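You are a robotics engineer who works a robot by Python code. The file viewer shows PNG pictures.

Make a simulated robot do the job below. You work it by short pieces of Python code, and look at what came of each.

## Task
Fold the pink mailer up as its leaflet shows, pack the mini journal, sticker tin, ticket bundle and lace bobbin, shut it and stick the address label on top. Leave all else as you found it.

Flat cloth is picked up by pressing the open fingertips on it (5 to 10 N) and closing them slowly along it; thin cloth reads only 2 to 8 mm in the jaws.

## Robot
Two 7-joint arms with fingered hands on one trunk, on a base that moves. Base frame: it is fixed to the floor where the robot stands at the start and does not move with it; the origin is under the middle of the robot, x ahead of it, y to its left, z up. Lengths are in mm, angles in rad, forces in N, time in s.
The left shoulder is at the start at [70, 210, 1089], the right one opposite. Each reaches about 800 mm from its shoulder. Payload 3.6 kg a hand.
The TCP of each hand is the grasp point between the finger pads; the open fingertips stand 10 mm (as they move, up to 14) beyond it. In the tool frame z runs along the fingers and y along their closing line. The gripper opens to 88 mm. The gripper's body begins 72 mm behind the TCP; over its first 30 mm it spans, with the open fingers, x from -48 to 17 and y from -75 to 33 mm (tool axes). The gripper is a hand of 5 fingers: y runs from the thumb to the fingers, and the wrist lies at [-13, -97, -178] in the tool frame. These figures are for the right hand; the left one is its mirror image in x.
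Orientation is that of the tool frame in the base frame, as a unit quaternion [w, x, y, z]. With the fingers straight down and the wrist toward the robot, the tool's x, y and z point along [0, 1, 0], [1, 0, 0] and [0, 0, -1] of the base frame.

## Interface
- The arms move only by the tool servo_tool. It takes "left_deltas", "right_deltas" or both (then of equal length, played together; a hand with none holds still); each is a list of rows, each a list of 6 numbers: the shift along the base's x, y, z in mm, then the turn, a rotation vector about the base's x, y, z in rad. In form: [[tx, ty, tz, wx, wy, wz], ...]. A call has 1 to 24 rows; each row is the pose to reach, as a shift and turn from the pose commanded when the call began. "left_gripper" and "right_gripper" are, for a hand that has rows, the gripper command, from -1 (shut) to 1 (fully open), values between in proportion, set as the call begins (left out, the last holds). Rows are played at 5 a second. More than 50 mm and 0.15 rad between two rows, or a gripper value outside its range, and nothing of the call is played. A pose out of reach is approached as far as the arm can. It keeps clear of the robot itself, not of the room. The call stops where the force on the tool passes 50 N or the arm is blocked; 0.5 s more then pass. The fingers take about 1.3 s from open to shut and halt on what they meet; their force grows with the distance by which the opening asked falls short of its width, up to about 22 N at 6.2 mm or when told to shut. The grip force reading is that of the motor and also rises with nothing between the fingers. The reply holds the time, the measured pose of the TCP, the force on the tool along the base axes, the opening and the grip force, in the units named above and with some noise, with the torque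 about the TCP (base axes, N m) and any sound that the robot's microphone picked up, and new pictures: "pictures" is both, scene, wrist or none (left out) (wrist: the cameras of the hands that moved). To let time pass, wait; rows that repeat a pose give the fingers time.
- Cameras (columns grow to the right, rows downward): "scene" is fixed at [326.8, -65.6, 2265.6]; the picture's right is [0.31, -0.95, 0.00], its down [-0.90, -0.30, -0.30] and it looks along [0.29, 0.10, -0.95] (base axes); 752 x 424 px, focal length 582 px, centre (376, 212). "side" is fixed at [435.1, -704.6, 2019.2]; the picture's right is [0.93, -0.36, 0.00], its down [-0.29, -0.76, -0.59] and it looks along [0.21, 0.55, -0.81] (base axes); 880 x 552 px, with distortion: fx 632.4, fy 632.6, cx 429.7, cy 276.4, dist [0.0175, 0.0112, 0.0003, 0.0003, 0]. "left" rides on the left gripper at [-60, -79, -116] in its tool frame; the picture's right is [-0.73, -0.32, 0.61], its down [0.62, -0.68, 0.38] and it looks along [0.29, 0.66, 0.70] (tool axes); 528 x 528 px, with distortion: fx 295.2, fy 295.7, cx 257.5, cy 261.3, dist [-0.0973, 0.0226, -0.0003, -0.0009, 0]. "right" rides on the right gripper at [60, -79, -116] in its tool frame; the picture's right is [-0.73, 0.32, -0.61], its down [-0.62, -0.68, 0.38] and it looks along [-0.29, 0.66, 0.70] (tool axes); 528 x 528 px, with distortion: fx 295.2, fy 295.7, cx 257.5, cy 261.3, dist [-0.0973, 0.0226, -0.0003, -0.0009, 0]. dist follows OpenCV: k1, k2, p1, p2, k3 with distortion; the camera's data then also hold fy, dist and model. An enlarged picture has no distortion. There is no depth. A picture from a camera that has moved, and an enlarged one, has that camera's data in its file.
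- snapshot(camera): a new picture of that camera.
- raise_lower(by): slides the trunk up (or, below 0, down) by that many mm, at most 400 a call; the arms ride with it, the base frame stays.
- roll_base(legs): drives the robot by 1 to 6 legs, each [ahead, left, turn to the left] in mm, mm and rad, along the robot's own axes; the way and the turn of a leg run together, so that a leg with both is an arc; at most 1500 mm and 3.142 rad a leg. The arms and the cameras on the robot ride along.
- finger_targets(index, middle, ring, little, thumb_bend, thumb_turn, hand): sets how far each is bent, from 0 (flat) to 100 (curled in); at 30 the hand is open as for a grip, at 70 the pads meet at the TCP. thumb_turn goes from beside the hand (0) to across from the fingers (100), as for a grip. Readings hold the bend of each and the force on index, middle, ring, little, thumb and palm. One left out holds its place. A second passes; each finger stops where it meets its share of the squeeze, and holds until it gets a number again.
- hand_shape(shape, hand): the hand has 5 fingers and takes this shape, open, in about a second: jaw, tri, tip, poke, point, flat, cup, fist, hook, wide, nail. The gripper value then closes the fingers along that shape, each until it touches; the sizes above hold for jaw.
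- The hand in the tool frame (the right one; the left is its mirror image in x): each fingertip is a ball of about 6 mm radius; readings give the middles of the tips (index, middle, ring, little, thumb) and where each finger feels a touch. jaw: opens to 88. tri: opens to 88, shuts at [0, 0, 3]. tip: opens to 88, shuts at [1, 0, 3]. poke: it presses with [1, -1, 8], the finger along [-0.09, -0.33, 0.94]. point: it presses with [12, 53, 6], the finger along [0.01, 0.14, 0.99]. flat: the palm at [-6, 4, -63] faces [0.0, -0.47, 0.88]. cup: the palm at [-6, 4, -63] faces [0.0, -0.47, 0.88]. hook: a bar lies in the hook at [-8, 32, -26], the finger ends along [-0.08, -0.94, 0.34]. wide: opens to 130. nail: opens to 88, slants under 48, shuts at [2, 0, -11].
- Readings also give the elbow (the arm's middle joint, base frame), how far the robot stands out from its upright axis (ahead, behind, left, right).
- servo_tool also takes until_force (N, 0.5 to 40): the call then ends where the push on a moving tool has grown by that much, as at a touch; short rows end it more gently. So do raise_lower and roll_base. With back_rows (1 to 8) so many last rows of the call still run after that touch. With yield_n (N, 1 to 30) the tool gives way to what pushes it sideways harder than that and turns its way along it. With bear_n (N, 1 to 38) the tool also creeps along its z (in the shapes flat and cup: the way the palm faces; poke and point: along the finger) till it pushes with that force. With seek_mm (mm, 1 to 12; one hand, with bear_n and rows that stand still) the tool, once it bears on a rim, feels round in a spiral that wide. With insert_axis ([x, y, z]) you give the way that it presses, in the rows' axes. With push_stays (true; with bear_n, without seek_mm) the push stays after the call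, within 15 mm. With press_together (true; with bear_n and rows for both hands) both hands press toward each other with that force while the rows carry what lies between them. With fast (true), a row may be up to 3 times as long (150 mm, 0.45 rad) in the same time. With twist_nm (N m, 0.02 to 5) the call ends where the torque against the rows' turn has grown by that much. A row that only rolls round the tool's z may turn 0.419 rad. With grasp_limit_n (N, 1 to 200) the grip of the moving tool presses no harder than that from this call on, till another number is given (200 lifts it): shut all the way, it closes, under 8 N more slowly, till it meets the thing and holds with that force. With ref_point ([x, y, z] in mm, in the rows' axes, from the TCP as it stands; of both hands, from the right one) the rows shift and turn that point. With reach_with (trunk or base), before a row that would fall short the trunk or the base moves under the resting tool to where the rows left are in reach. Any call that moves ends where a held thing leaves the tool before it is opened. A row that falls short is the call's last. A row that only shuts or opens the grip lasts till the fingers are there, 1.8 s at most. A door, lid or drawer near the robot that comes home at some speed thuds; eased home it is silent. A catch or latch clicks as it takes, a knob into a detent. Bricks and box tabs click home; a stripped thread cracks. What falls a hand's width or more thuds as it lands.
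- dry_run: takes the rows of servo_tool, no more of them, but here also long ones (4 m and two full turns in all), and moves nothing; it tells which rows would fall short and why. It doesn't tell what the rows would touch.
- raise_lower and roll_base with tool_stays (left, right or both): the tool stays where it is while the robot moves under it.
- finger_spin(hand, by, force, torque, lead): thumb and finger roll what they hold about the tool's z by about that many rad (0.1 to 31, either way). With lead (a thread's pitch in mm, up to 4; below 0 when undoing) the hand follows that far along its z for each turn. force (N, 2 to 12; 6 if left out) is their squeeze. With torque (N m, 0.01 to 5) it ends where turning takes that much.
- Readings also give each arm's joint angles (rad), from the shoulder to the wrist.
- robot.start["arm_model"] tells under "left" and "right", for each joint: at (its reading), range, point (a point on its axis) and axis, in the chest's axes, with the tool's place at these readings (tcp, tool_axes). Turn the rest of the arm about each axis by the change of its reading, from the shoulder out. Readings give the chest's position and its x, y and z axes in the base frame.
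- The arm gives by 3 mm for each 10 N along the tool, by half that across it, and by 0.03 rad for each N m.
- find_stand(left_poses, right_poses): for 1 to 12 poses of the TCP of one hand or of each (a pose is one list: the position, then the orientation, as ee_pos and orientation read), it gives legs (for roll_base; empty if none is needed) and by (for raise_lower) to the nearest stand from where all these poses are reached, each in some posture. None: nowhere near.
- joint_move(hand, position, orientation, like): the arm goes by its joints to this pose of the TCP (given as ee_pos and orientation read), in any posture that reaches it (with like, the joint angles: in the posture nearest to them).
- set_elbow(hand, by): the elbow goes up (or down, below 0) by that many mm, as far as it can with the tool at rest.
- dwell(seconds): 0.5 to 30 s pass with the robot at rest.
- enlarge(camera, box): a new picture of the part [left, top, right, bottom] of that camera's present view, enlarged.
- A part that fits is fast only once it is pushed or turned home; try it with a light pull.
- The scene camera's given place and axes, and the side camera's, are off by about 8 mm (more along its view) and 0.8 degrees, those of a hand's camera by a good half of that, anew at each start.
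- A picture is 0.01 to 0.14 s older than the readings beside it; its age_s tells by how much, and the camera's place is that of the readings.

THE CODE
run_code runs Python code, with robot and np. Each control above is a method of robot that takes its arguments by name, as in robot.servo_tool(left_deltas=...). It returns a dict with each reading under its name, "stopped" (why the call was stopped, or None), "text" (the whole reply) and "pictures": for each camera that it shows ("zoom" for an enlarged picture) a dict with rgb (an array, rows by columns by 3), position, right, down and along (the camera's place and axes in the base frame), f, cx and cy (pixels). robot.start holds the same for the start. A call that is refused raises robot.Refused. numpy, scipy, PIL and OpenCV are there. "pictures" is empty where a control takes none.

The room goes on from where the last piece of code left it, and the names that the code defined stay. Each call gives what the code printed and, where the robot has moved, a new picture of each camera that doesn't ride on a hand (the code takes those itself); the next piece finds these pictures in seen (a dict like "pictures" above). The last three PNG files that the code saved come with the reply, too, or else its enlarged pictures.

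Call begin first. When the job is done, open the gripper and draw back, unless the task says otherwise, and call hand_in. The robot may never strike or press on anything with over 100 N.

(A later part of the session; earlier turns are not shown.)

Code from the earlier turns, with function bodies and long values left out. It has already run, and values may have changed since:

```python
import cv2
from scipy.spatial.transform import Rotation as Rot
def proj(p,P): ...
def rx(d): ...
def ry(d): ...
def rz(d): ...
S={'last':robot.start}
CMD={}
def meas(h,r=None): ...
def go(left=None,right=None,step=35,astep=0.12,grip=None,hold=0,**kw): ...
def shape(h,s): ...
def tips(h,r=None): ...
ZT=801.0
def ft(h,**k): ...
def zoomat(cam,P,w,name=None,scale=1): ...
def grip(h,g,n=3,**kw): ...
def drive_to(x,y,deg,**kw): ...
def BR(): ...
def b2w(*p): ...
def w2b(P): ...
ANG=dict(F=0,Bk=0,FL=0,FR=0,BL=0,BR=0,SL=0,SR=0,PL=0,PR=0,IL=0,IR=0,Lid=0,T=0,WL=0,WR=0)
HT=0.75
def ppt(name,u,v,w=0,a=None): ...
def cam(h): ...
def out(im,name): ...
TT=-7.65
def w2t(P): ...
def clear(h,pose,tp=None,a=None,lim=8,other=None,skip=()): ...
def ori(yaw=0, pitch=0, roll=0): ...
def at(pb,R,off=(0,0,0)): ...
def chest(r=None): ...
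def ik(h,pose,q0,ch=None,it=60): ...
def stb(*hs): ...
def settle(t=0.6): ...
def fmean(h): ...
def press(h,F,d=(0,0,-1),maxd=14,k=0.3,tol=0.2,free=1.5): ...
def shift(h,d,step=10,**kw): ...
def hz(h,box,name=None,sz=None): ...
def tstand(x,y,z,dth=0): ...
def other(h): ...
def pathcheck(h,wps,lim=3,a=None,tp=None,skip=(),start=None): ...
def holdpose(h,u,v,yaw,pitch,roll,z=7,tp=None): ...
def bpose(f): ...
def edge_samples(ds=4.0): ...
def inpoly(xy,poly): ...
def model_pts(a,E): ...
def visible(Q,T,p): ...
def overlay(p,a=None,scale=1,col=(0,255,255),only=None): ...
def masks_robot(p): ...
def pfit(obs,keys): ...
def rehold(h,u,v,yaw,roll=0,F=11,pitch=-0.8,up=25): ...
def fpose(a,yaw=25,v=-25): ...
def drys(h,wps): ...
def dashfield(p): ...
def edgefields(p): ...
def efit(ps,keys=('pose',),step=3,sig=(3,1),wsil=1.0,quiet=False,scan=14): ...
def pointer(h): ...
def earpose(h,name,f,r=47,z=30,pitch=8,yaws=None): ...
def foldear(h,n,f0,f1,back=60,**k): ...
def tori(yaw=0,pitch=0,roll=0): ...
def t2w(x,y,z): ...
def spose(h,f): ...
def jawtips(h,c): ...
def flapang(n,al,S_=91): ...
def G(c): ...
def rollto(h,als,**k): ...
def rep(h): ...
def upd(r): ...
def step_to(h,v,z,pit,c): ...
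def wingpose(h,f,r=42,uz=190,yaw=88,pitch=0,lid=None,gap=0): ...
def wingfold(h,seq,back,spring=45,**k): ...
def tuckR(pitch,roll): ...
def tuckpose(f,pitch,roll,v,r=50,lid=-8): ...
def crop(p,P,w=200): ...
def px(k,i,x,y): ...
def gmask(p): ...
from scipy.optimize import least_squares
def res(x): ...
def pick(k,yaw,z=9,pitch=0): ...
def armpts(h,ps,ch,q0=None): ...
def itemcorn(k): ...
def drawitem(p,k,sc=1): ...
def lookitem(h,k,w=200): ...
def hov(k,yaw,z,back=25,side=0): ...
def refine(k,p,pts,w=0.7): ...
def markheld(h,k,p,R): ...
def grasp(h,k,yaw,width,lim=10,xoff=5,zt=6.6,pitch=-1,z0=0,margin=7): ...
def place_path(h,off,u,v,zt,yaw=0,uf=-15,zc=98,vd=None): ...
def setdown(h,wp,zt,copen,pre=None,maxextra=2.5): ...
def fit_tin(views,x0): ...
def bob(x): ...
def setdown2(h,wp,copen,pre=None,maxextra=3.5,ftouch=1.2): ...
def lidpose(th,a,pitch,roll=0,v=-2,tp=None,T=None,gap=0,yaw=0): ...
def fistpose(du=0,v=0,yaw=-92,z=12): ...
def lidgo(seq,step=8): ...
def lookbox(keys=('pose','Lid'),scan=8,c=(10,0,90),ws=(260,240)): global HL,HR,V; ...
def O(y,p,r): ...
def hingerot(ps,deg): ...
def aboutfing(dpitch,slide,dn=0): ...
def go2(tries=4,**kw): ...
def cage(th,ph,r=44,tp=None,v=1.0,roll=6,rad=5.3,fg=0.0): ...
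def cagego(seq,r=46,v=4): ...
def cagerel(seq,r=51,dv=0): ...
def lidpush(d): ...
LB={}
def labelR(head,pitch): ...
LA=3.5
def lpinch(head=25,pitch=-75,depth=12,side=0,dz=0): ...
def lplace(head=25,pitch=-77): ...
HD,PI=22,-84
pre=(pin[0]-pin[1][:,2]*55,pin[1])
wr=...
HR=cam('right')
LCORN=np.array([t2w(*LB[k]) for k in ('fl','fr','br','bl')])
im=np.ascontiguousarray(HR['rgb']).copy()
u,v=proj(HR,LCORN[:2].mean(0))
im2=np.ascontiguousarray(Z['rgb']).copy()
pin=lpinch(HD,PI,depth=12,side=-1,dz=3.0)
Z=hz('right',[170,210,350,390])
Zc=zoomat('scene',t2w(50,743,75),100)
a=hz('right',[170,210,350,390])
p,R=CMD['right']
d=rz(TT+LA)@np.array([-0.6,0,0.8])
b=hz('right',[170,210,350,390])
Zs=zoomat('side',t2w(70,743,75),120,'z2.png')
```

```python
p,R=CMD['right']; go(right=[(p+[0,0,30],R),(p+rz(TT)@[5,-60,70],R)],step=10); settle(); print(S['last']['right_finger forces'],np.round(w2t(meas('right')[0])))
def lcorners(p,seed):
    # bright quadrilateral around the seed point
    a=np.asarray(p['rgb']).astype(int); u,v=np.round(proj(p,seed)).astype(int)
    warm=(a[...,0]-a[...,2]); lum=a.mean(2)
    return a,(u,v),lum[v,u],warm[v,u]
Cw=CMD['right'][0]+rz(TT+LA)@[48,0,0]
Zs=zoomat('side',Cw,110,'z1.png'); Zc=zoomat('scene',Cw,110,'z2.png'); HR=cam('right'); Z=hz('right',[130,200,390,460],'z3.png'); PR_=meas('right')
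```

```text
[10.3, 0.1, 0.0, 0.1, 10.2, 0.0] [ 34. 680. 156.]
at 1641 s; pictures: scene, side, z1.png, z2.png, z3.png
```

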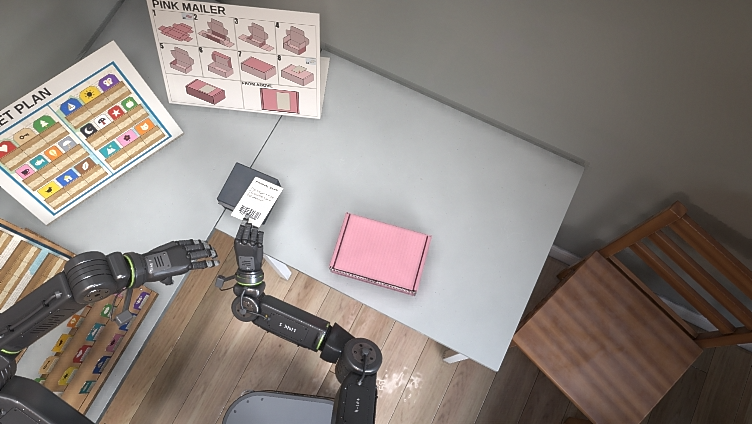

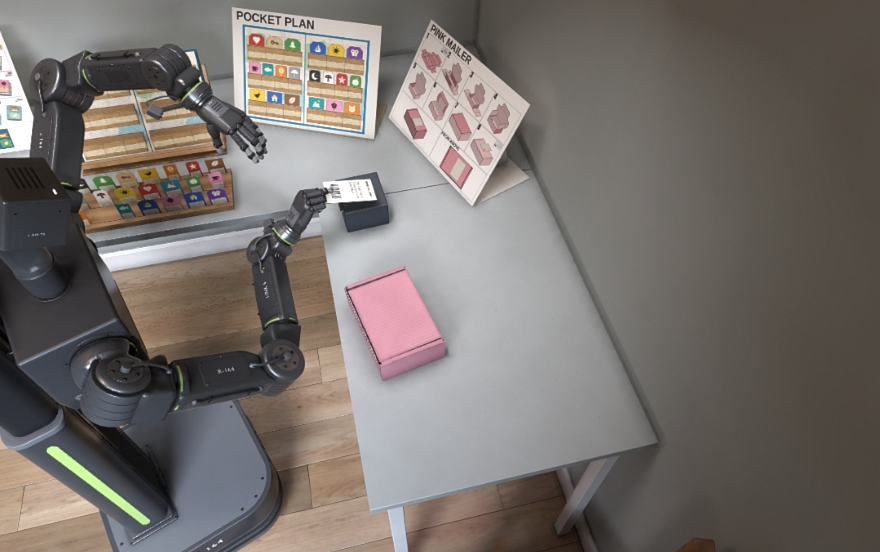

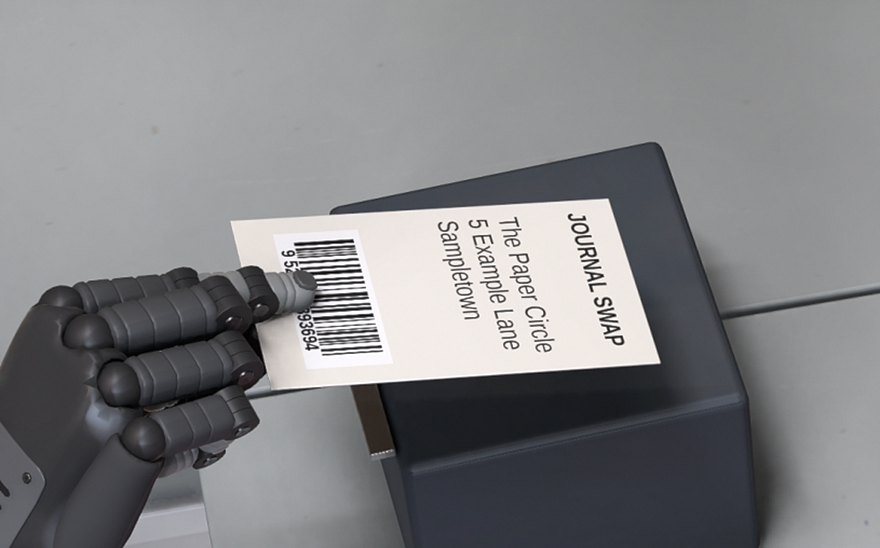

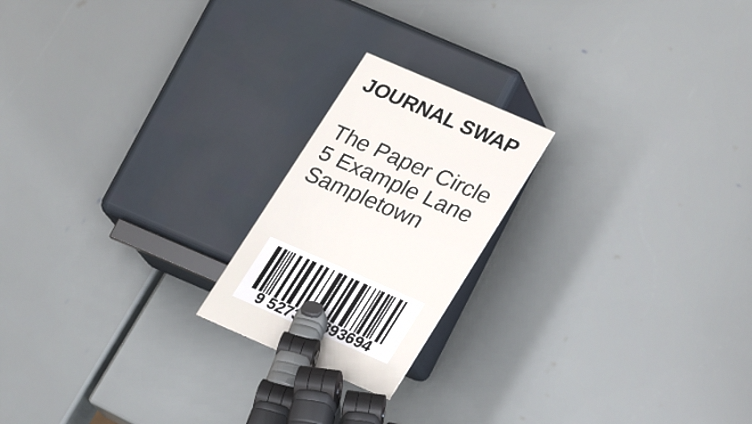

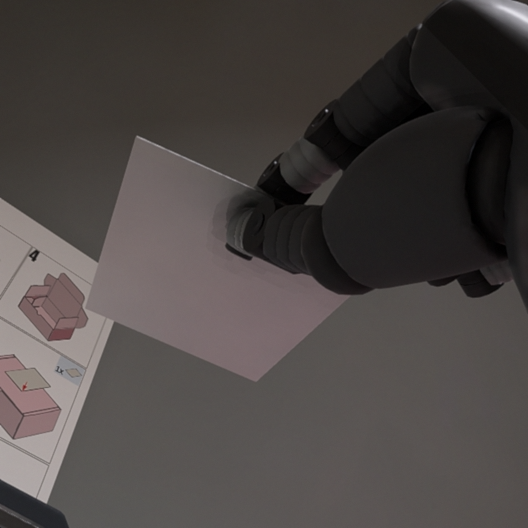

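```python
LL,LW=114.2,76.2
LPT={'fl':(-LL/2,LW/2),'fr':(-LL/2,-LW/2),'br':(LL/2,-LW/2),'bl':(LL/2,LW/2)}
def lab_pts(P,Rm): return np.array([P+Rm@[*LPT[k],0] for k in ('fl','fr','br','bl')])
def labfit(obs,P0,R0):
    def res(x):
        Rm=R0@Rot.from_rotvec(x[3:]*0.01).as_matrix(); o=[]
        for p,d in obs:
            for k,uv in d.items():
                W=P0+x[:3]+Rm@[*LPT[k],0]; sc_=np.linalg.norm(W-p['position'])/p['f']
                o+=list((proj(p,W)-uv)*sc_)
        return o
    f=least_squares(res,np.zeros(6)); return P0+f.x[:3],R0@Rot.from_rotvec(f.x[3:]*0.01).as_matrix(),np.abs(f.fun).max()
obsF=[(Zs,{'fl':(230,221),'fr':(272,390),'br':(661,363),'bl':(608,198)}),(Zc,{'fl':(196,314),'br':(556,132),'bl':(366,53)})]
obsH=[(Z,{'fl':(137,136),'bl':(85,304),'br':(256,381)})]
for o in (obsF,obsF+obsH):
    LP_,LR_,e=labfit(o,Cw,rz(TT+LA)); print(np.round(w2t(LP_),1),np.round(Rot.from_matrix(rz(TT).T@LR_).as_euler('ZYX',degrees=True),1),round(e,2))
LIN=(PR_[1].T@(LP_-PR_[0]),PR_[1].T@LR_)
print('pinch in label frame',np.round(LR_.T@(tips('right')[[0,4]].mean(0)-LP_),1))
def lidz(u): return 70+1.5+0.8-(71.5-u)*np.tan(np.radians(ANG['Lid']-90))
def labtarget(tilt,h=0,u=-0.6,v=-19.8,roll=0):
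    Rm=BR()@ry(tilt)@rx(roll); far=b2w(u+LL/2,v,lidz(u+LL/2)+h); return far-Rm@[LL/2,0,0],Rm
def handfor(P,Rm): Rh=Rm@LIN[1].T; return (P-Rh@LIN[0],Rh)
print(ppt('Lid',210,0,0),HT,lidz(0))
for tilt in (6,9,12,15):
    ps=handfor(*labtarget(tilt)); print(tilt,np.round(w2b(ps[0]),1),np.round(w2t(ps[0]+ps[1]@[-13,-97,-178])),np.round(w2t(ps[0]+ps[1]@[60,-79,-116])),clear('right',ps,lim=12))
```

```text
[ 80.1 685.4 148.7] [ 1.5  9.6 -4.6] 0.44
[ 79.6 683.5 151.5] [ 1.4  9.2 -4.4] 1.11
pinch in label frame [-43.2  -0.   -2.7]
[ 4.245  0.    68.946] 0.75 69.17824258204138
6 [-46.1 -22.2  79.2] [-72. 249. -15.] [-55. 343.   6.] {'index-Lid': 8.7, 'middle-F': 1.6, 'middle-Lid': 7.8, 'middle-T': 7.8, 'ring-F': -1.7, 'ring-Lid': 5.6, 'ring-T': 5.6, 'little-F': 1.6, 'little-Lid': 8.6, 'little-T': 8.6, 'thumb-F': -7.1, 'thumb-Lid': -7.1, 'thumb-T': -7.1, 'wrist-table': -6.4}
9 [-45.6 -22.2  84.5] [-76. 249.  -0.] [-58. 343.  18.] {'middle-F': 8.4, 'ring-F': 4.7, 'ring-Lid': 10.5, 'ring-T': 10.5, 'little-F': 8.0, 'thumb-F': -6.9, 'thumb-Lid': -2.8, 'thumb-T': -2.7, 'wrist-table': 3.7}
12 [-44.8 -22.2  89.9] [-79. 248.  14.] [-61. 342.  31.] {'ring-F': 11.5, 'thumb-F': -0.3, 'thumb-Lid': 3.6, 'thumb-T': 3.7}
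15 [-43.7 -22.2  95.1] [-82. 248.  29.] [-63. 342.  43.] {'thumb-F': 6.5, 'thumb-Lid': 10.0, 'thumb-T': 10.1}
at 1641 s; pictures: none, as the robot has not moved
```

```python
ch=tstand(-445,375,chest()[0][2])
for tl,h in ((14,40),(14,0)):
    q,e,m,P=ik('right',handfor(*labtarget(tl,h)),S['last']['right_joint angles'],ch,it=120); print(int(e),round(m,2),np.round(q,1),np.round(w2t(P[3])))
q,e,m,P=ik('left',at((48,-20,80),ori(-85,0)),[1.3,0.8,-1.6,1.4,2,-0.9,-1.1],ch,it=120); print(int(e),round(m,2),np.round(q,1),np.round(w2t(P[3])))
p,R=CMD['right']; c0,cR=chest()
tgt=c0+cR@[500,-40,0]; tgt[2]=ZT+200
wr=[(p+[0,0,30],R),(tgt,rz(18)@R)]
print(np.round(w2t(tgt)),pathcheck('right',wr,lim=20),drys('right',wr))
go(right=wr,step=20,astep=0.08)
p=t2w(-445,375,0); drive_to(p[0],p[1],TT)
print(np.round(w2t(chest()[0])),[np.round(w2t(CMD[h][0])) for h in CMD],np.round(w2t(S['last']['left_elbow'])),np.round(w2t(S['last']['right_elbow'])),S['last']['right_finger forces'])
Z2=hz('right',[130,200,390,460],'z1.png')
```

```text
0 0.44 [ 0.6  0.7 -1.1  2.1 -1.3 -0.7  2. ] [-222.   -7.   36.]
0 0.53 [ 0.6  0.7 -1.1  2.  -1.5 -0.8  2.2] [-227.   -5.   31.]
0 0.33 [ 1.6  0.3 -1.5  1.   1.9 -1.1 -0.6] [-75. 644. 241.]
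[-39. 534. 200.] {} every row is in reach
None [70.1, 82.4, -0.139] [519.0, 267.0, 511.0, 465.0]
[-440.  376.  239.] [array([ 16., 495., 326.]), array([ 63., 336., 200.])] [-224.  814.  382.] [-183.  -25.   85.] [10.3, 0.0, 0.0, 0.0, 10.4, 0.0]
at 1646 s; pictures: scene, side, z1.png
```

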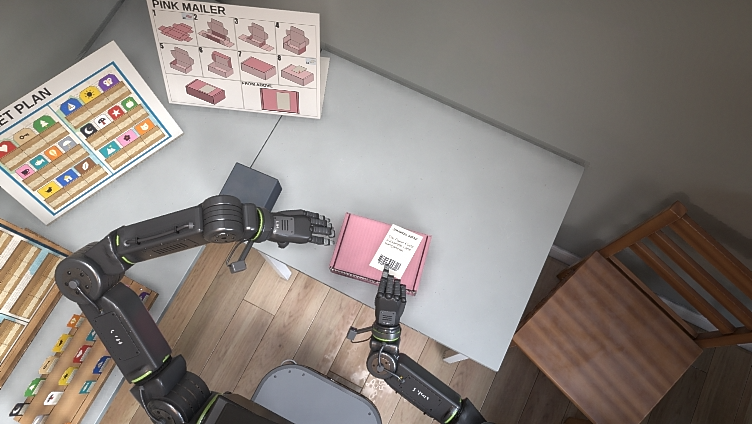

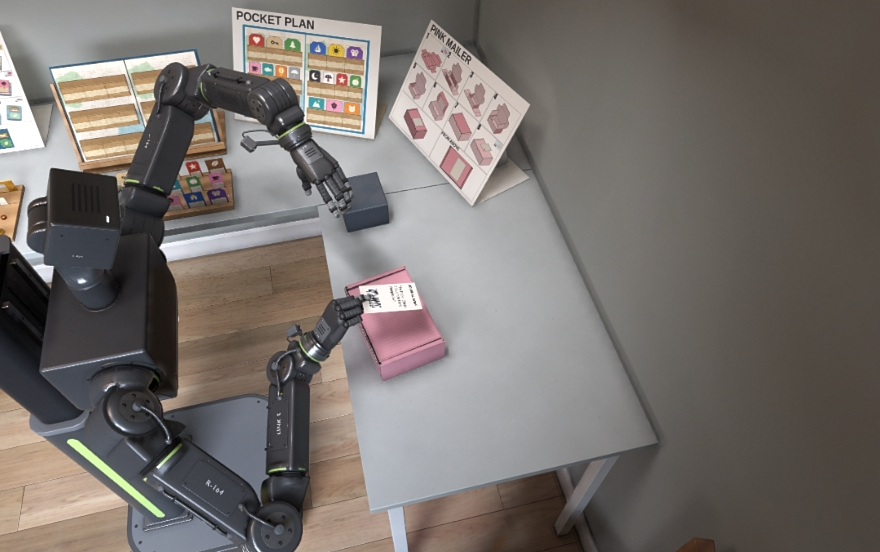

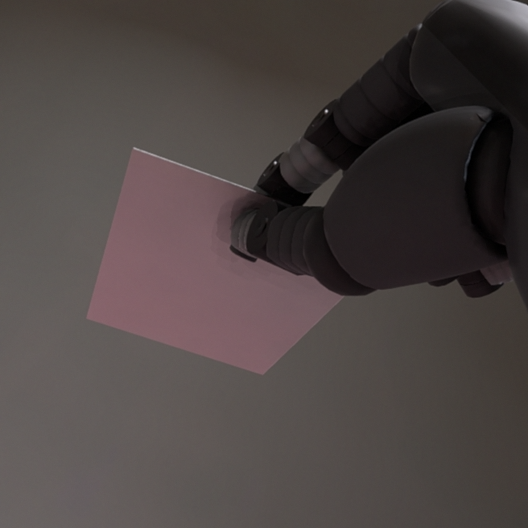

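```python
print(S['last']['right_fingertips'],S['last']['right_touch'])
pr=meas('right'); P0=pr[0]+pr[1]@LIN[0]; R0=pr[1]@LIN[1]
def labfitH(Zp,d,pr):
    P0=pr[0]+pr[1]@LIN[0]; R0=pr[1]@LIN[1]; pin_=P0+R0@[-43.2,0,0]
    def res(x):
        Rm=R0@Rot.from_rotvec(x[3:]*0.01).as_matrix(); o=[]
        for k,uv in d.items():
            W=P0+x[:3]+Rm@[*LPT[k],0]; o+=list((proj(Zp,W)-uv)*np.linalg.norm(W-Zp['position'])/Zp['f'])
        return o+list(0.3*(P0+x[:3]+Rm@[-43.2,0,0]-pin_))
    f=least_squares(res,np.zeros(6)); P=P0+f.x[:3]; Rm=R0@Rot.from_rotvec(f.x[3:]*0.01).as_matrix()
    print('change',np.round(f.x[:3],1),np.round(np.degrees(f.x[3:]*0.01),1),np.round(np.abs(f.fun).max(),2)); return (pr[1].T@(P-pr[0]),pr[1].T@Rm)
LIN=labfitH(Z2,{'fl':(133,148),'bl':(87,319),'br':(263,374)},pr)
hv=handfor(*labtarget(14,25)); print(pathcheck('right',[hv],lim=12),drys('right',[hv,handfor(*labtarget(14,0))]),clear('right',handfor(*labtarget(14,0)),lim=12))
shape('left','poke')
go(right=hv,step=15,astep=0.08); settle(); print(S['last']['right_fingertips'],S['last']['left_fingertips'])
Zs=zoomat('side',b2w(0,0,80),160,'z1.png'); Zc=zoomat('scene',b2w(0,0,80),150,'z2.png'); Z=hz('right',[130,200,390,460],'z3.png'); PR_=meas('right')
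for p_ in (Zs,Zc,Z): print(np.round(proj(p_,lab_pts(PR_[0]+PR_[1]@LIN[0],PR_[1]@LIN[1]))).tolist())
```

```text
[[0.8, 4.1, 4.2], [-6.4, -2.1, -49.1], [-21.2, -3.9, -54.6], [-31.4, -4.7, -59.1], [-0.3, -2.5, 1.8]] [[0.5, 0.8, 3.7], None, None, None, [0.4, 1.2, 3.6]]
change [ 0.2 -1.4  0.8] [-6.1  0.4 -1.3] 0.3
{} every row is in reach {'ring-F': 11.1, 'thumb-F': 2.4, 'thumb-Lid': 6.4, 'thumb-T': 6.4}
[[0.8, 4.1, 4.2], [-6.4, -2.1, -49.1], [-21.2, -3.9, -54.6], [-31.4, -4.7, -59.1], [-0.3, -2.5, 1.8]] [[-2.5, 0.3, 2.2], [7.1, -2.5, -38.7], [21.2, -6.1, -46.9], [32.5, -7.1, -50.8], [-4.2, -3.1, -33.9]]
[[288.0, 224.0], [359.0, 380.0], [632.0, 321.0], [556.0, 172.0]]
[[308.0, 293.0], [466.0, 339.0], [526.0, 131.0], [374.0, 88.0]]
[[129.0, 147.0], [395.0, 241.0], [260.0, 373.0], [84.0, 318.0]]
at 1650 s; pictures: scene, side, z1.png, z2.png, z3.png
```

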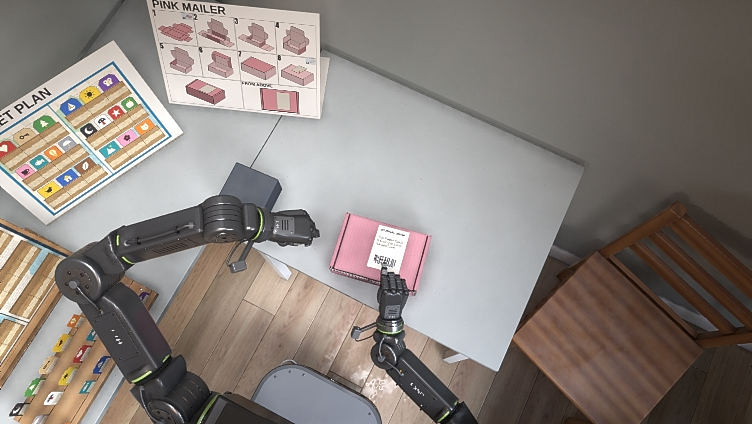

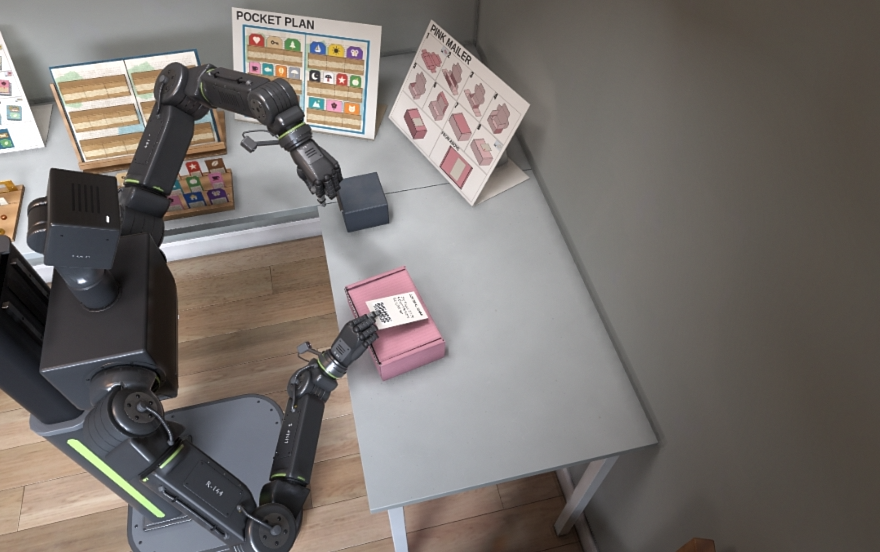

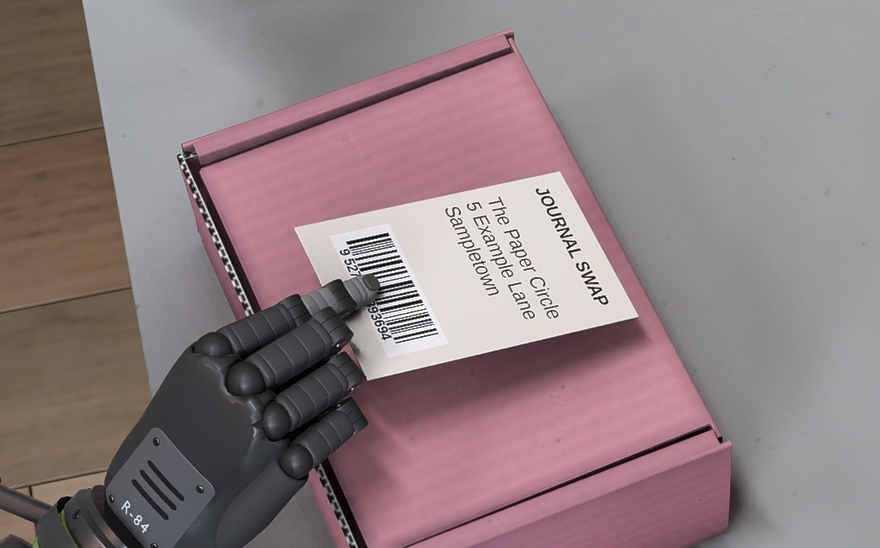

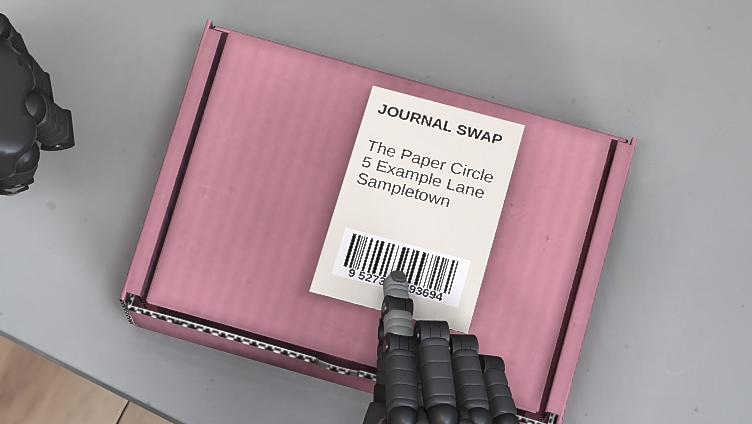

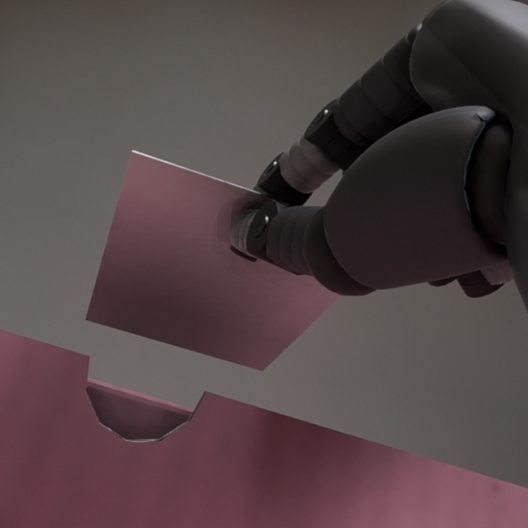

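```python
efit([Zs,Zc],('pose',),scan=3)
obsF=[(Zs,{'fl':(294,227),'fr':(367,380),'br':(638,317),'bl':(559,171)}),(Zc,{'fl':(309,292),'br':(525,125),'bl':(372,85)})]
def labreport(P,Rm):
    print('label centre',np.round(w2b(P),1),'yaw,tilt,roll',np.round(Rot.from_matrix(BR().T@Rm).as_euler('ZYX',degrees=True),1),'corners',np.round(w2b(lab_pts(P,Rm)),1).tolist())
LP_,LR_,e=labfit(obsF,*labtarget(14,25)); labreport(LP_,LR_); print(e); labreport(*labtarget(14,25))
LIN=(CMD['right'][1].T@(LP_-CMD['right'][0]),CMD['right'][1].T@LR_)   # relative to the commanded pose
ps=handfor(*labtarget(14,4)); print(clear('right',handfor(*labtarget(14,0)),lim=12))
go(right=[handfor(*labtarget(14,14)),ps],step=5,astep=0.05); settle(); stb('right')
wl=[at((40,110,190),ori(-80,0)),at((55,60,125),ori(-85,0))]; print(pathcheck('left',wl,lim=15),drys('left',wl))
Zs=zoomat('side',b2w(0,0,80),160,'z1.png'); Zc=zoomat('scene',b2w(0,0,80),150,'z2.png')
for p_ in (Zs,Zc): print(np.round(proj(p_,lab_pts(*labtarget(14,4)))).tolist())
```

```text
efit 5522 table xy [119.5 378.5] th-TT 10.6 {}
label centre [  3.5 -17.7 106.9] yaw,tilt,roll [ 0.6 14.  -1. ] corners [[-52.4, 19.9, 120.1], [-51.3, -56.3, 121.4], [59.5, -55.2, 93.8], [58.4, 21.0, 92.4]]
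0.5590061183093092
label centre [  1.1 -19.8 110.5] yaw,tilt,roll [ 0. 14.  0.] corners [[-54.3, 18.3, 124.3], [-54.3, -57.9, 124.3], [56.5, -57.9, 96.6], [56.5, 18.3, 96.6]]
{'thumb-F': 6.1, 'thumb-Lid': 10.0, 'thumb-T': 10.0}
r t1652 tcp [-47.6 -21.1  98.5] err [-0.8  1.1 -1.3] 0.3° F [-0.1 -0.2 -0.2] ff [10.4, 0.0, 0.0, 0.0, 10.5, 0.0] idx [-43.2 -19.6 102.2] mid [-91.8 -43.4 100.2] thb [-46.2 -20.3  95.8]
{} every row is in reach
[[293.0, 256.0], [364.0, 411.0], [634.0, 349.0], [558.0, 201.0]]
[[312.0, 302.0], [468.0, 347.0], [526.0, 141.0], [376.0, 99.0]]
at 1652 s; pictures: scene, side, z1.png, z2.png
```

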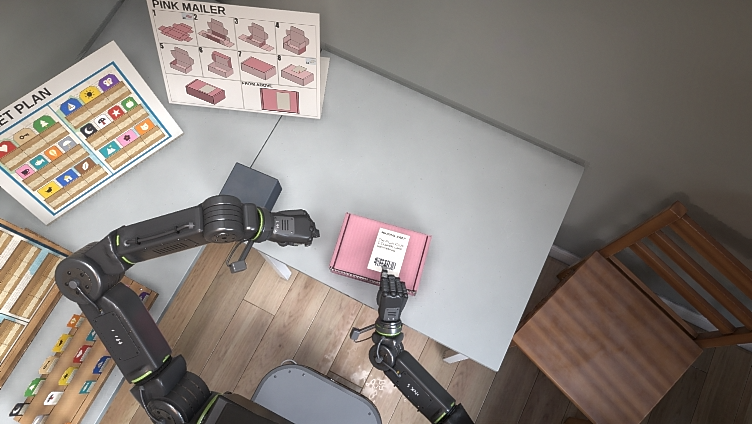

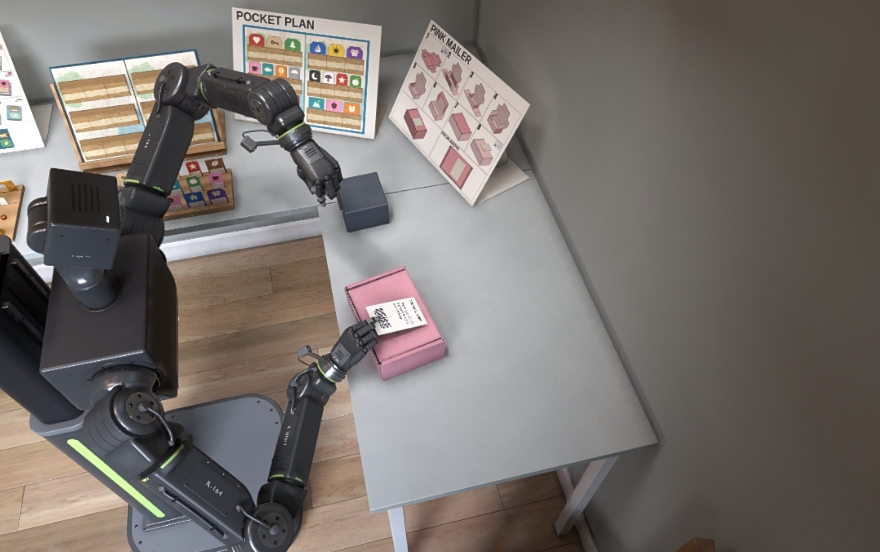

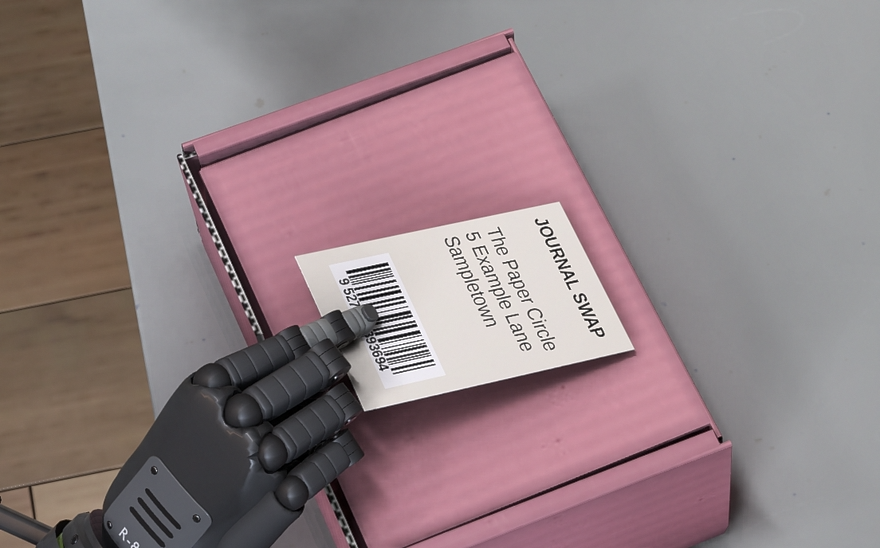

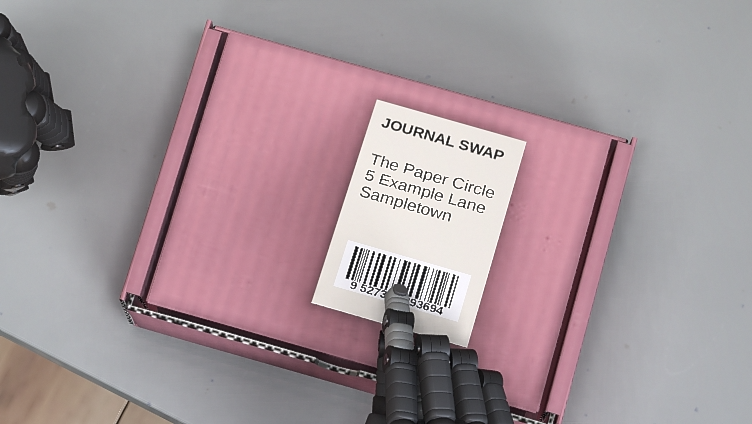

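```python
go(right=handfor(*labtarget(14,-1.5)),step=2); settle(); stb('right')
PK=np.array(S['last']['left_fingertips'][0]); Rl=ori(-85,0)
def poke(u,v,z): return at((u,v,z),Rl,PK)
wl=[at((40,110,190),ori(-80,0)),poke(49,-20,115),poke(49,-20,86)]; print(pathcheck('left',wl,lim=12),drys('left',wl))
go(left=wl[:2],step=25); go(left=wl[2],step=8); settle(); stb('left')
for i in range(10):
    shift('left',(0,0,-1.2)); r=settle(0.5); f=r['left_finger forces'][0]; print(np.round(w2b(tips('left')[0]),1),f,np.round(fmean('left')[2],1),r['right_finger forces'])
    if f>2.0: break
Zs=zoomat('side',b2w(0,0,80),160,'z1.png'); out(cam('left')['rgb'],'z2.png')
```

```text
r t1654 tcp [-47.8 -22.6  93.3] err [-1.  -0.4 -1. ] 0.3° F [-0.   0.2  0.1] ff [10.5, 0.0, 0.1, 0.0, 10.7, 0.0] idx [-43.4 -21.1  97. ] mid [-92.  -44.9  95. ] thb [-46.4 -21.8  90.6]
{'index-Lid': 9.1} every row is in reach
l t1659 tcp [ 51.1 -20.3  87.2] err [-0.4 -0.8 -1. ] 0.2° F [-0.3 -0.3  0.1] ff [0.1, 0.0, 0.0, 0.0, 0.1, 0.1] idx [ 48.6 -20.8  85. ] mid [ 57.9 -17.4 125.9] thb [ 46.6 -17.7 121.1]
[ 49.9 -20.4  84. ] 0.0 -0.2 [10.7, 0.0, 0.0, 0.0, 10.7, 0.1]
[ 49.9 -20.8  82.8] 0.0 -0.0 [10.7, 0.0, 0.0, 0.0, 10.5, 0.0]
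[ 48.1 -19.4  82.4] 0.1 -0.2 [10.6, 0.0, 0.1, 0.1, 10.6, 0.0]
[ 48.4 -21.   79.5] 0.2 0.2 [10.6, 0.1, 0.0, 0.0, 10.6, 0.0]
[ 48.3 -21.   79.4] 1.5 1.2 [10.6, 0.0, 0.1, 0.0, 10.6, 0.0]
[ 49.4 -20.6  78.7] 4.4 4.2 [10.5, 0.0, 0.0, 0.0, 10.8, 0.1]
at 1665 s; pictures: scene, side, z1.png, z2.png
```

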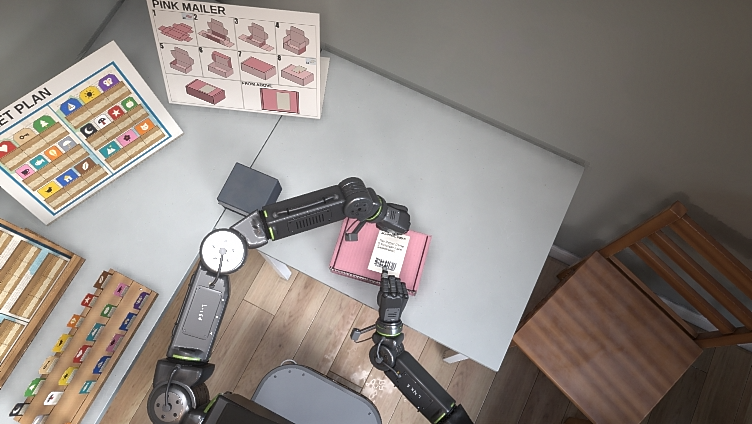

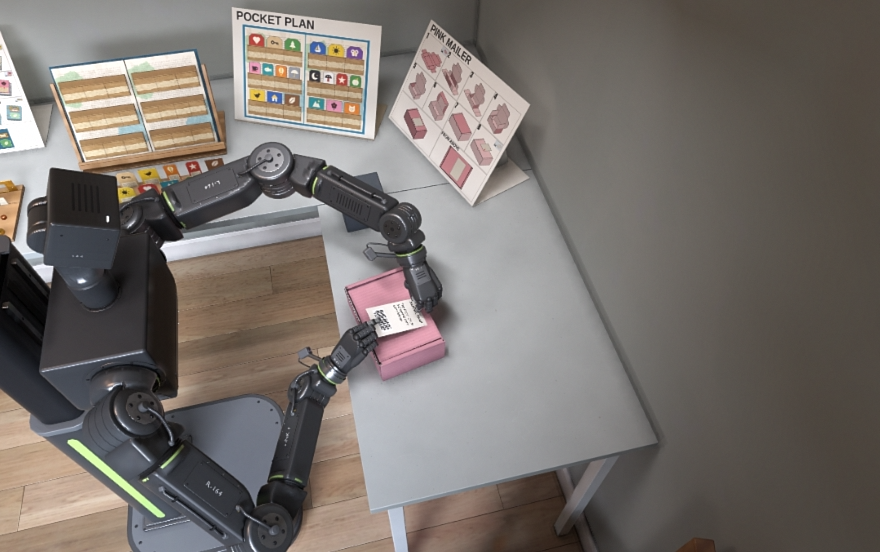

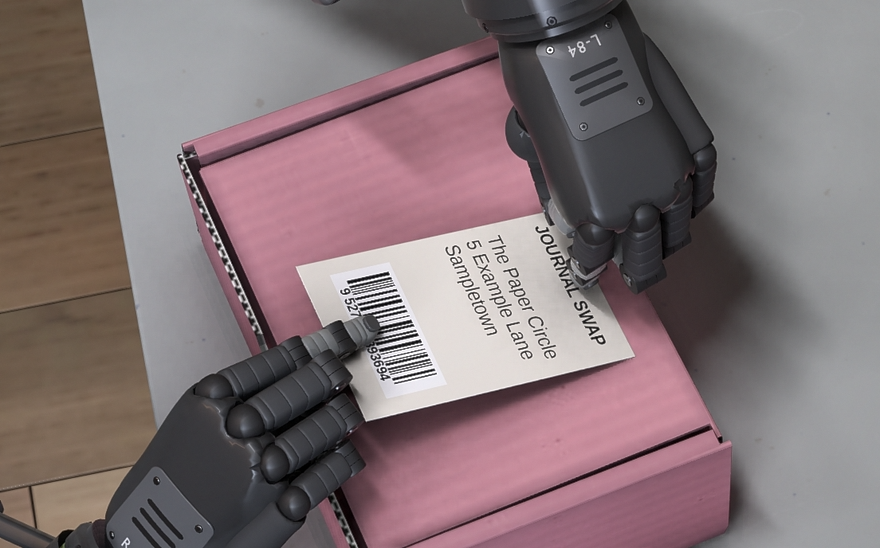

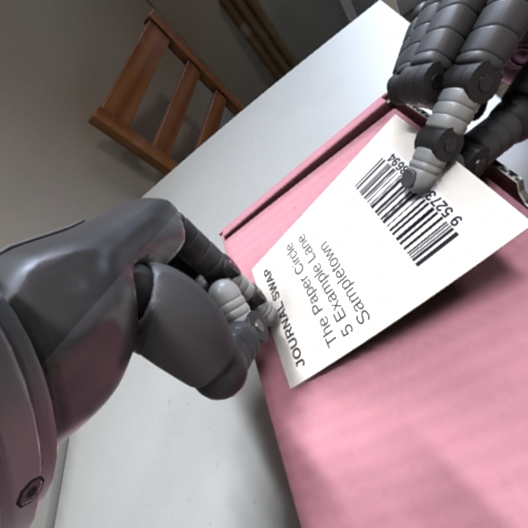

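```python
shift('left',(0,0,-1.2)); print(S['last']['right_bend'])
ft('right',index=58); settle(); print(S['last']['right_fingertips'],S['last']['right_bend']); stb()
a=zoomat('side',b2w(0,-20,80),110)
p,R=CMD['right']
for s in (6,12,18,24,32):
    go2(right=(p+BR()@[-s,0,0],R),step=2); r=settle(0.5); print(s,r['right_finger forces'],r['left_finger forces'][0])
b=zoomat('side',b2w(0,-20,80),110); out(np.vstack([a['rgb'],b['rgb']]),'z1.png'); out(cam('left')['rgb'],'z2.png'); stb()
```

```text
[68.0, 100.0, 100.0, 100.0, 70.0, 100.0]
[[0.2, 17.4, 5.1], [-6.4, -2.1, -49.1], [-21.2, -3.9, -54.6], [-31.4, -4.7, -59.1], [-0.2, -4.8, 2.8]] [57.0, 100.0, 100.0, 100.0, 70.0, 100.0]
l t1668 tcp [ 50.  -19.5  80.9] err [-1.4  0.   1.1] 0.1° F [-0.   0.2  5.1] ff [5.6, 0.0, 0.1, 0.1, 0.1, 0.0] idx [ 47.9 -20.5  78.2] mid [ 56.9 -16.4 119.6] thb [ 45.6 -16.8 114.8]
r t1668 tcp [-47.1 -21.7  95. ] err [-0.3  0.5  0.7] 0.3° F [-0.2 -0.3 -0.1] ff [0.0, 0.1, 0.0, 0.0, 0.5, 0.1] idx [-39.5 -22.7 111.4] mid [-91.3 -44.1  96.7] thb [-45.3 -20.1  90. ]
6 [0.0, 0.0, 0.0, 0.0, 0.2, 0.0] 5.2
12 [0.0, 0.0, 0.0, 0.0, 0.3, 0.1] 4.7
18 [0.0, 0.0, 0.0, 0.1, 0.5, 0.1] 4.3
24 [0.0, 0.0, 0.0, 0.0, 0.0, 0.0] 2.6
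32 [0.1, 0.0, 0.0, 0.0, 0.1, 0.0] 3.6
l t1677 tcp [ 51.2 -19.8  81.2] err [-0.3 -0.4  1.4] 0.2° F [-1.   1.2  4.7] ff [3.6, 0.1, 0.0, 0.0, 0.0, 0.1] idx [ 49.2 -21.   79.3] mid [ 58.1 -16.9 119.9] thb [ 46.8 -17.2 115.1]
r t1677 tcp [-80.7 -23.3  93.2] err [-1.9 -1.1 -1.1] 0.3° F [-0.   0.1  0.4] ff [0.1, 0.0, 0.0, 0.0, 0.1, 0.0] idx [-73.2 -21.3 117.5] mid [-124.8  -45.8   94.9] thb [-79.  -22.3  89.8]
at 1677 s; pictures: scene, side, z1.png, z2.png
```

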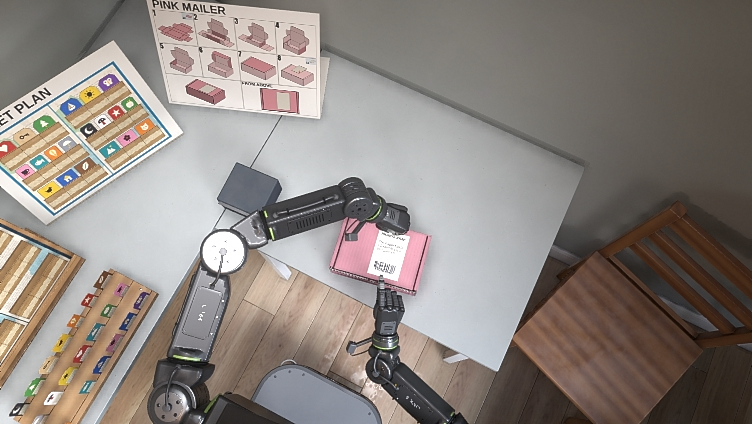

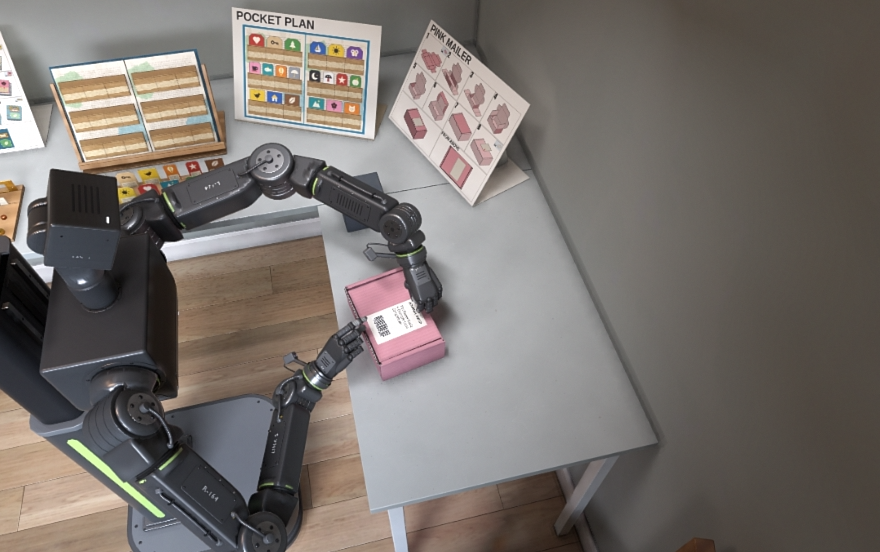

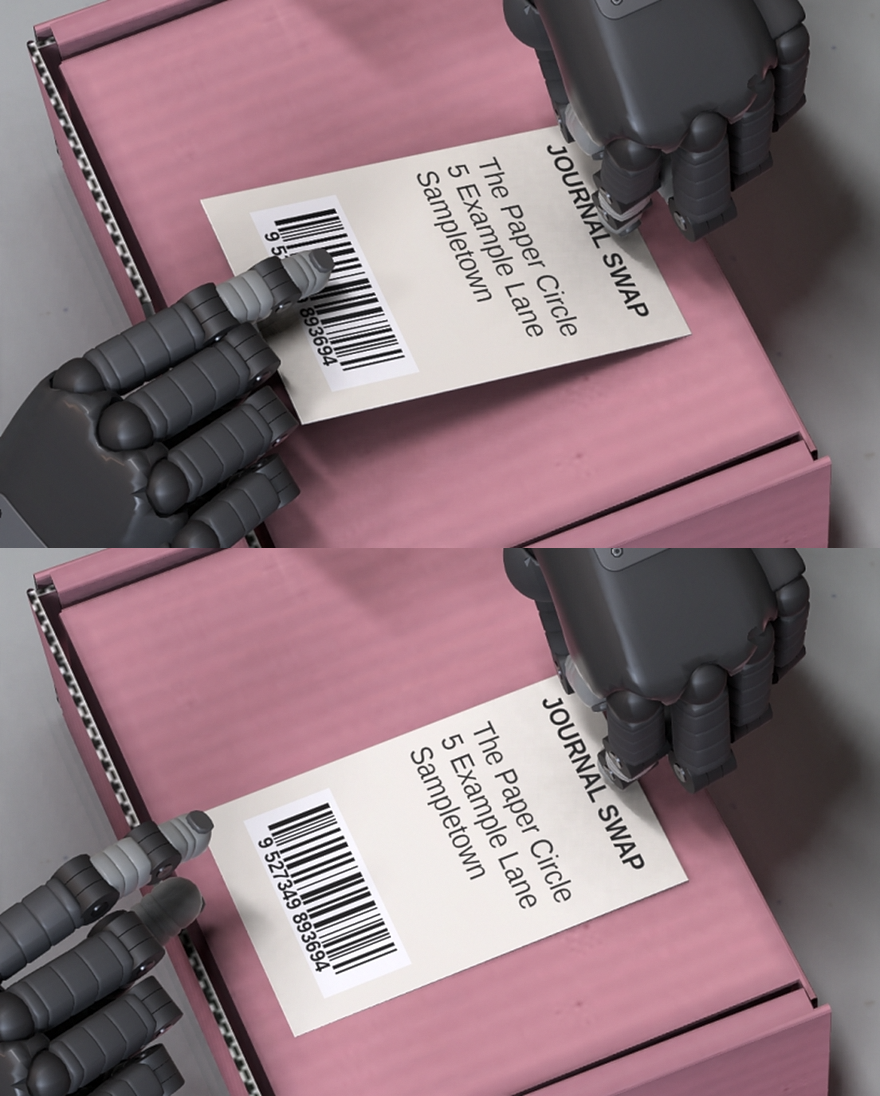

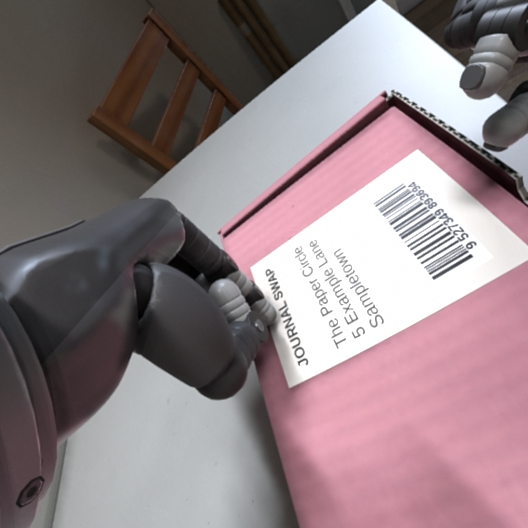

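```python
p,R=CMD['right']; wr=[(p+BR()@[-12,0,50],R),(p+BR()@[-10,-130,90],R)]; print(pathcheck('right',wr,lim=12),drys('right',wr))
go2(right=wr,step=20)
print(press('left',9,maxd=4)); settle(1.0)
def dab(u,v,F=9,t=1.0):
    shift('left',(0,0,12),step=6)
    go(left=poke(u,v,lidz(u)+6+10),step=20); go(left=poke(u,v,lidz(u)+6+1),step=5)
    f=press('left',F,maxd=9,tol=0.15); settle(t); print((u,v),f,np.round(w2b(tips('left')[0]),1))
pts=[(0,-20),(-46,-20),(-46,8),(0,8),(46,8),(46,-48),(0,-48),(-46,-48)]
print(drys('left',[poke(u,v,78) for u,v in pts]),[clear('left',poke(u,v,lidz(u)+6),lim=6,other=other('left')) for u,v in ((-46,8),(-46,-48))])
for u,v in pts: dab(u,v)
shift('left',(0,0,15),step=8); go(left=poke(0,110,150),step=25)
Zs=zoomat('side',b2w(0,0,70),160,'z1.png'); Zc=zoomat('scene',b2w(0,0,70),150,'z2.png')
```

```text
{} every row is in reach
7.5
every row is in reach [{'index-Lid': -0.8}, {'index-Lid': -0.8}]
(0, -20) 8.0 [ -1.5 -19.1  74. ]
(-46, -20) 10.0 [-46.9 -20.2  73.7]
(-46, 8) 8.9 [-47.2   7.9  73.4]
(0, 8) 9.9 [ 0.2  5.9 74.2]
(46, 8) 8.0 [44.  15.  77.9]
(46, -48) 8.7 [ 42.7 -41.   77.2]
(0, -48) 9.2 [ -0.6 -47.8  74.8]
(-46, -48) 8.1 [-46.3 -48.4  74.8]
at 1760 s; pictures: scene, side, z1.png, z2.png
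```

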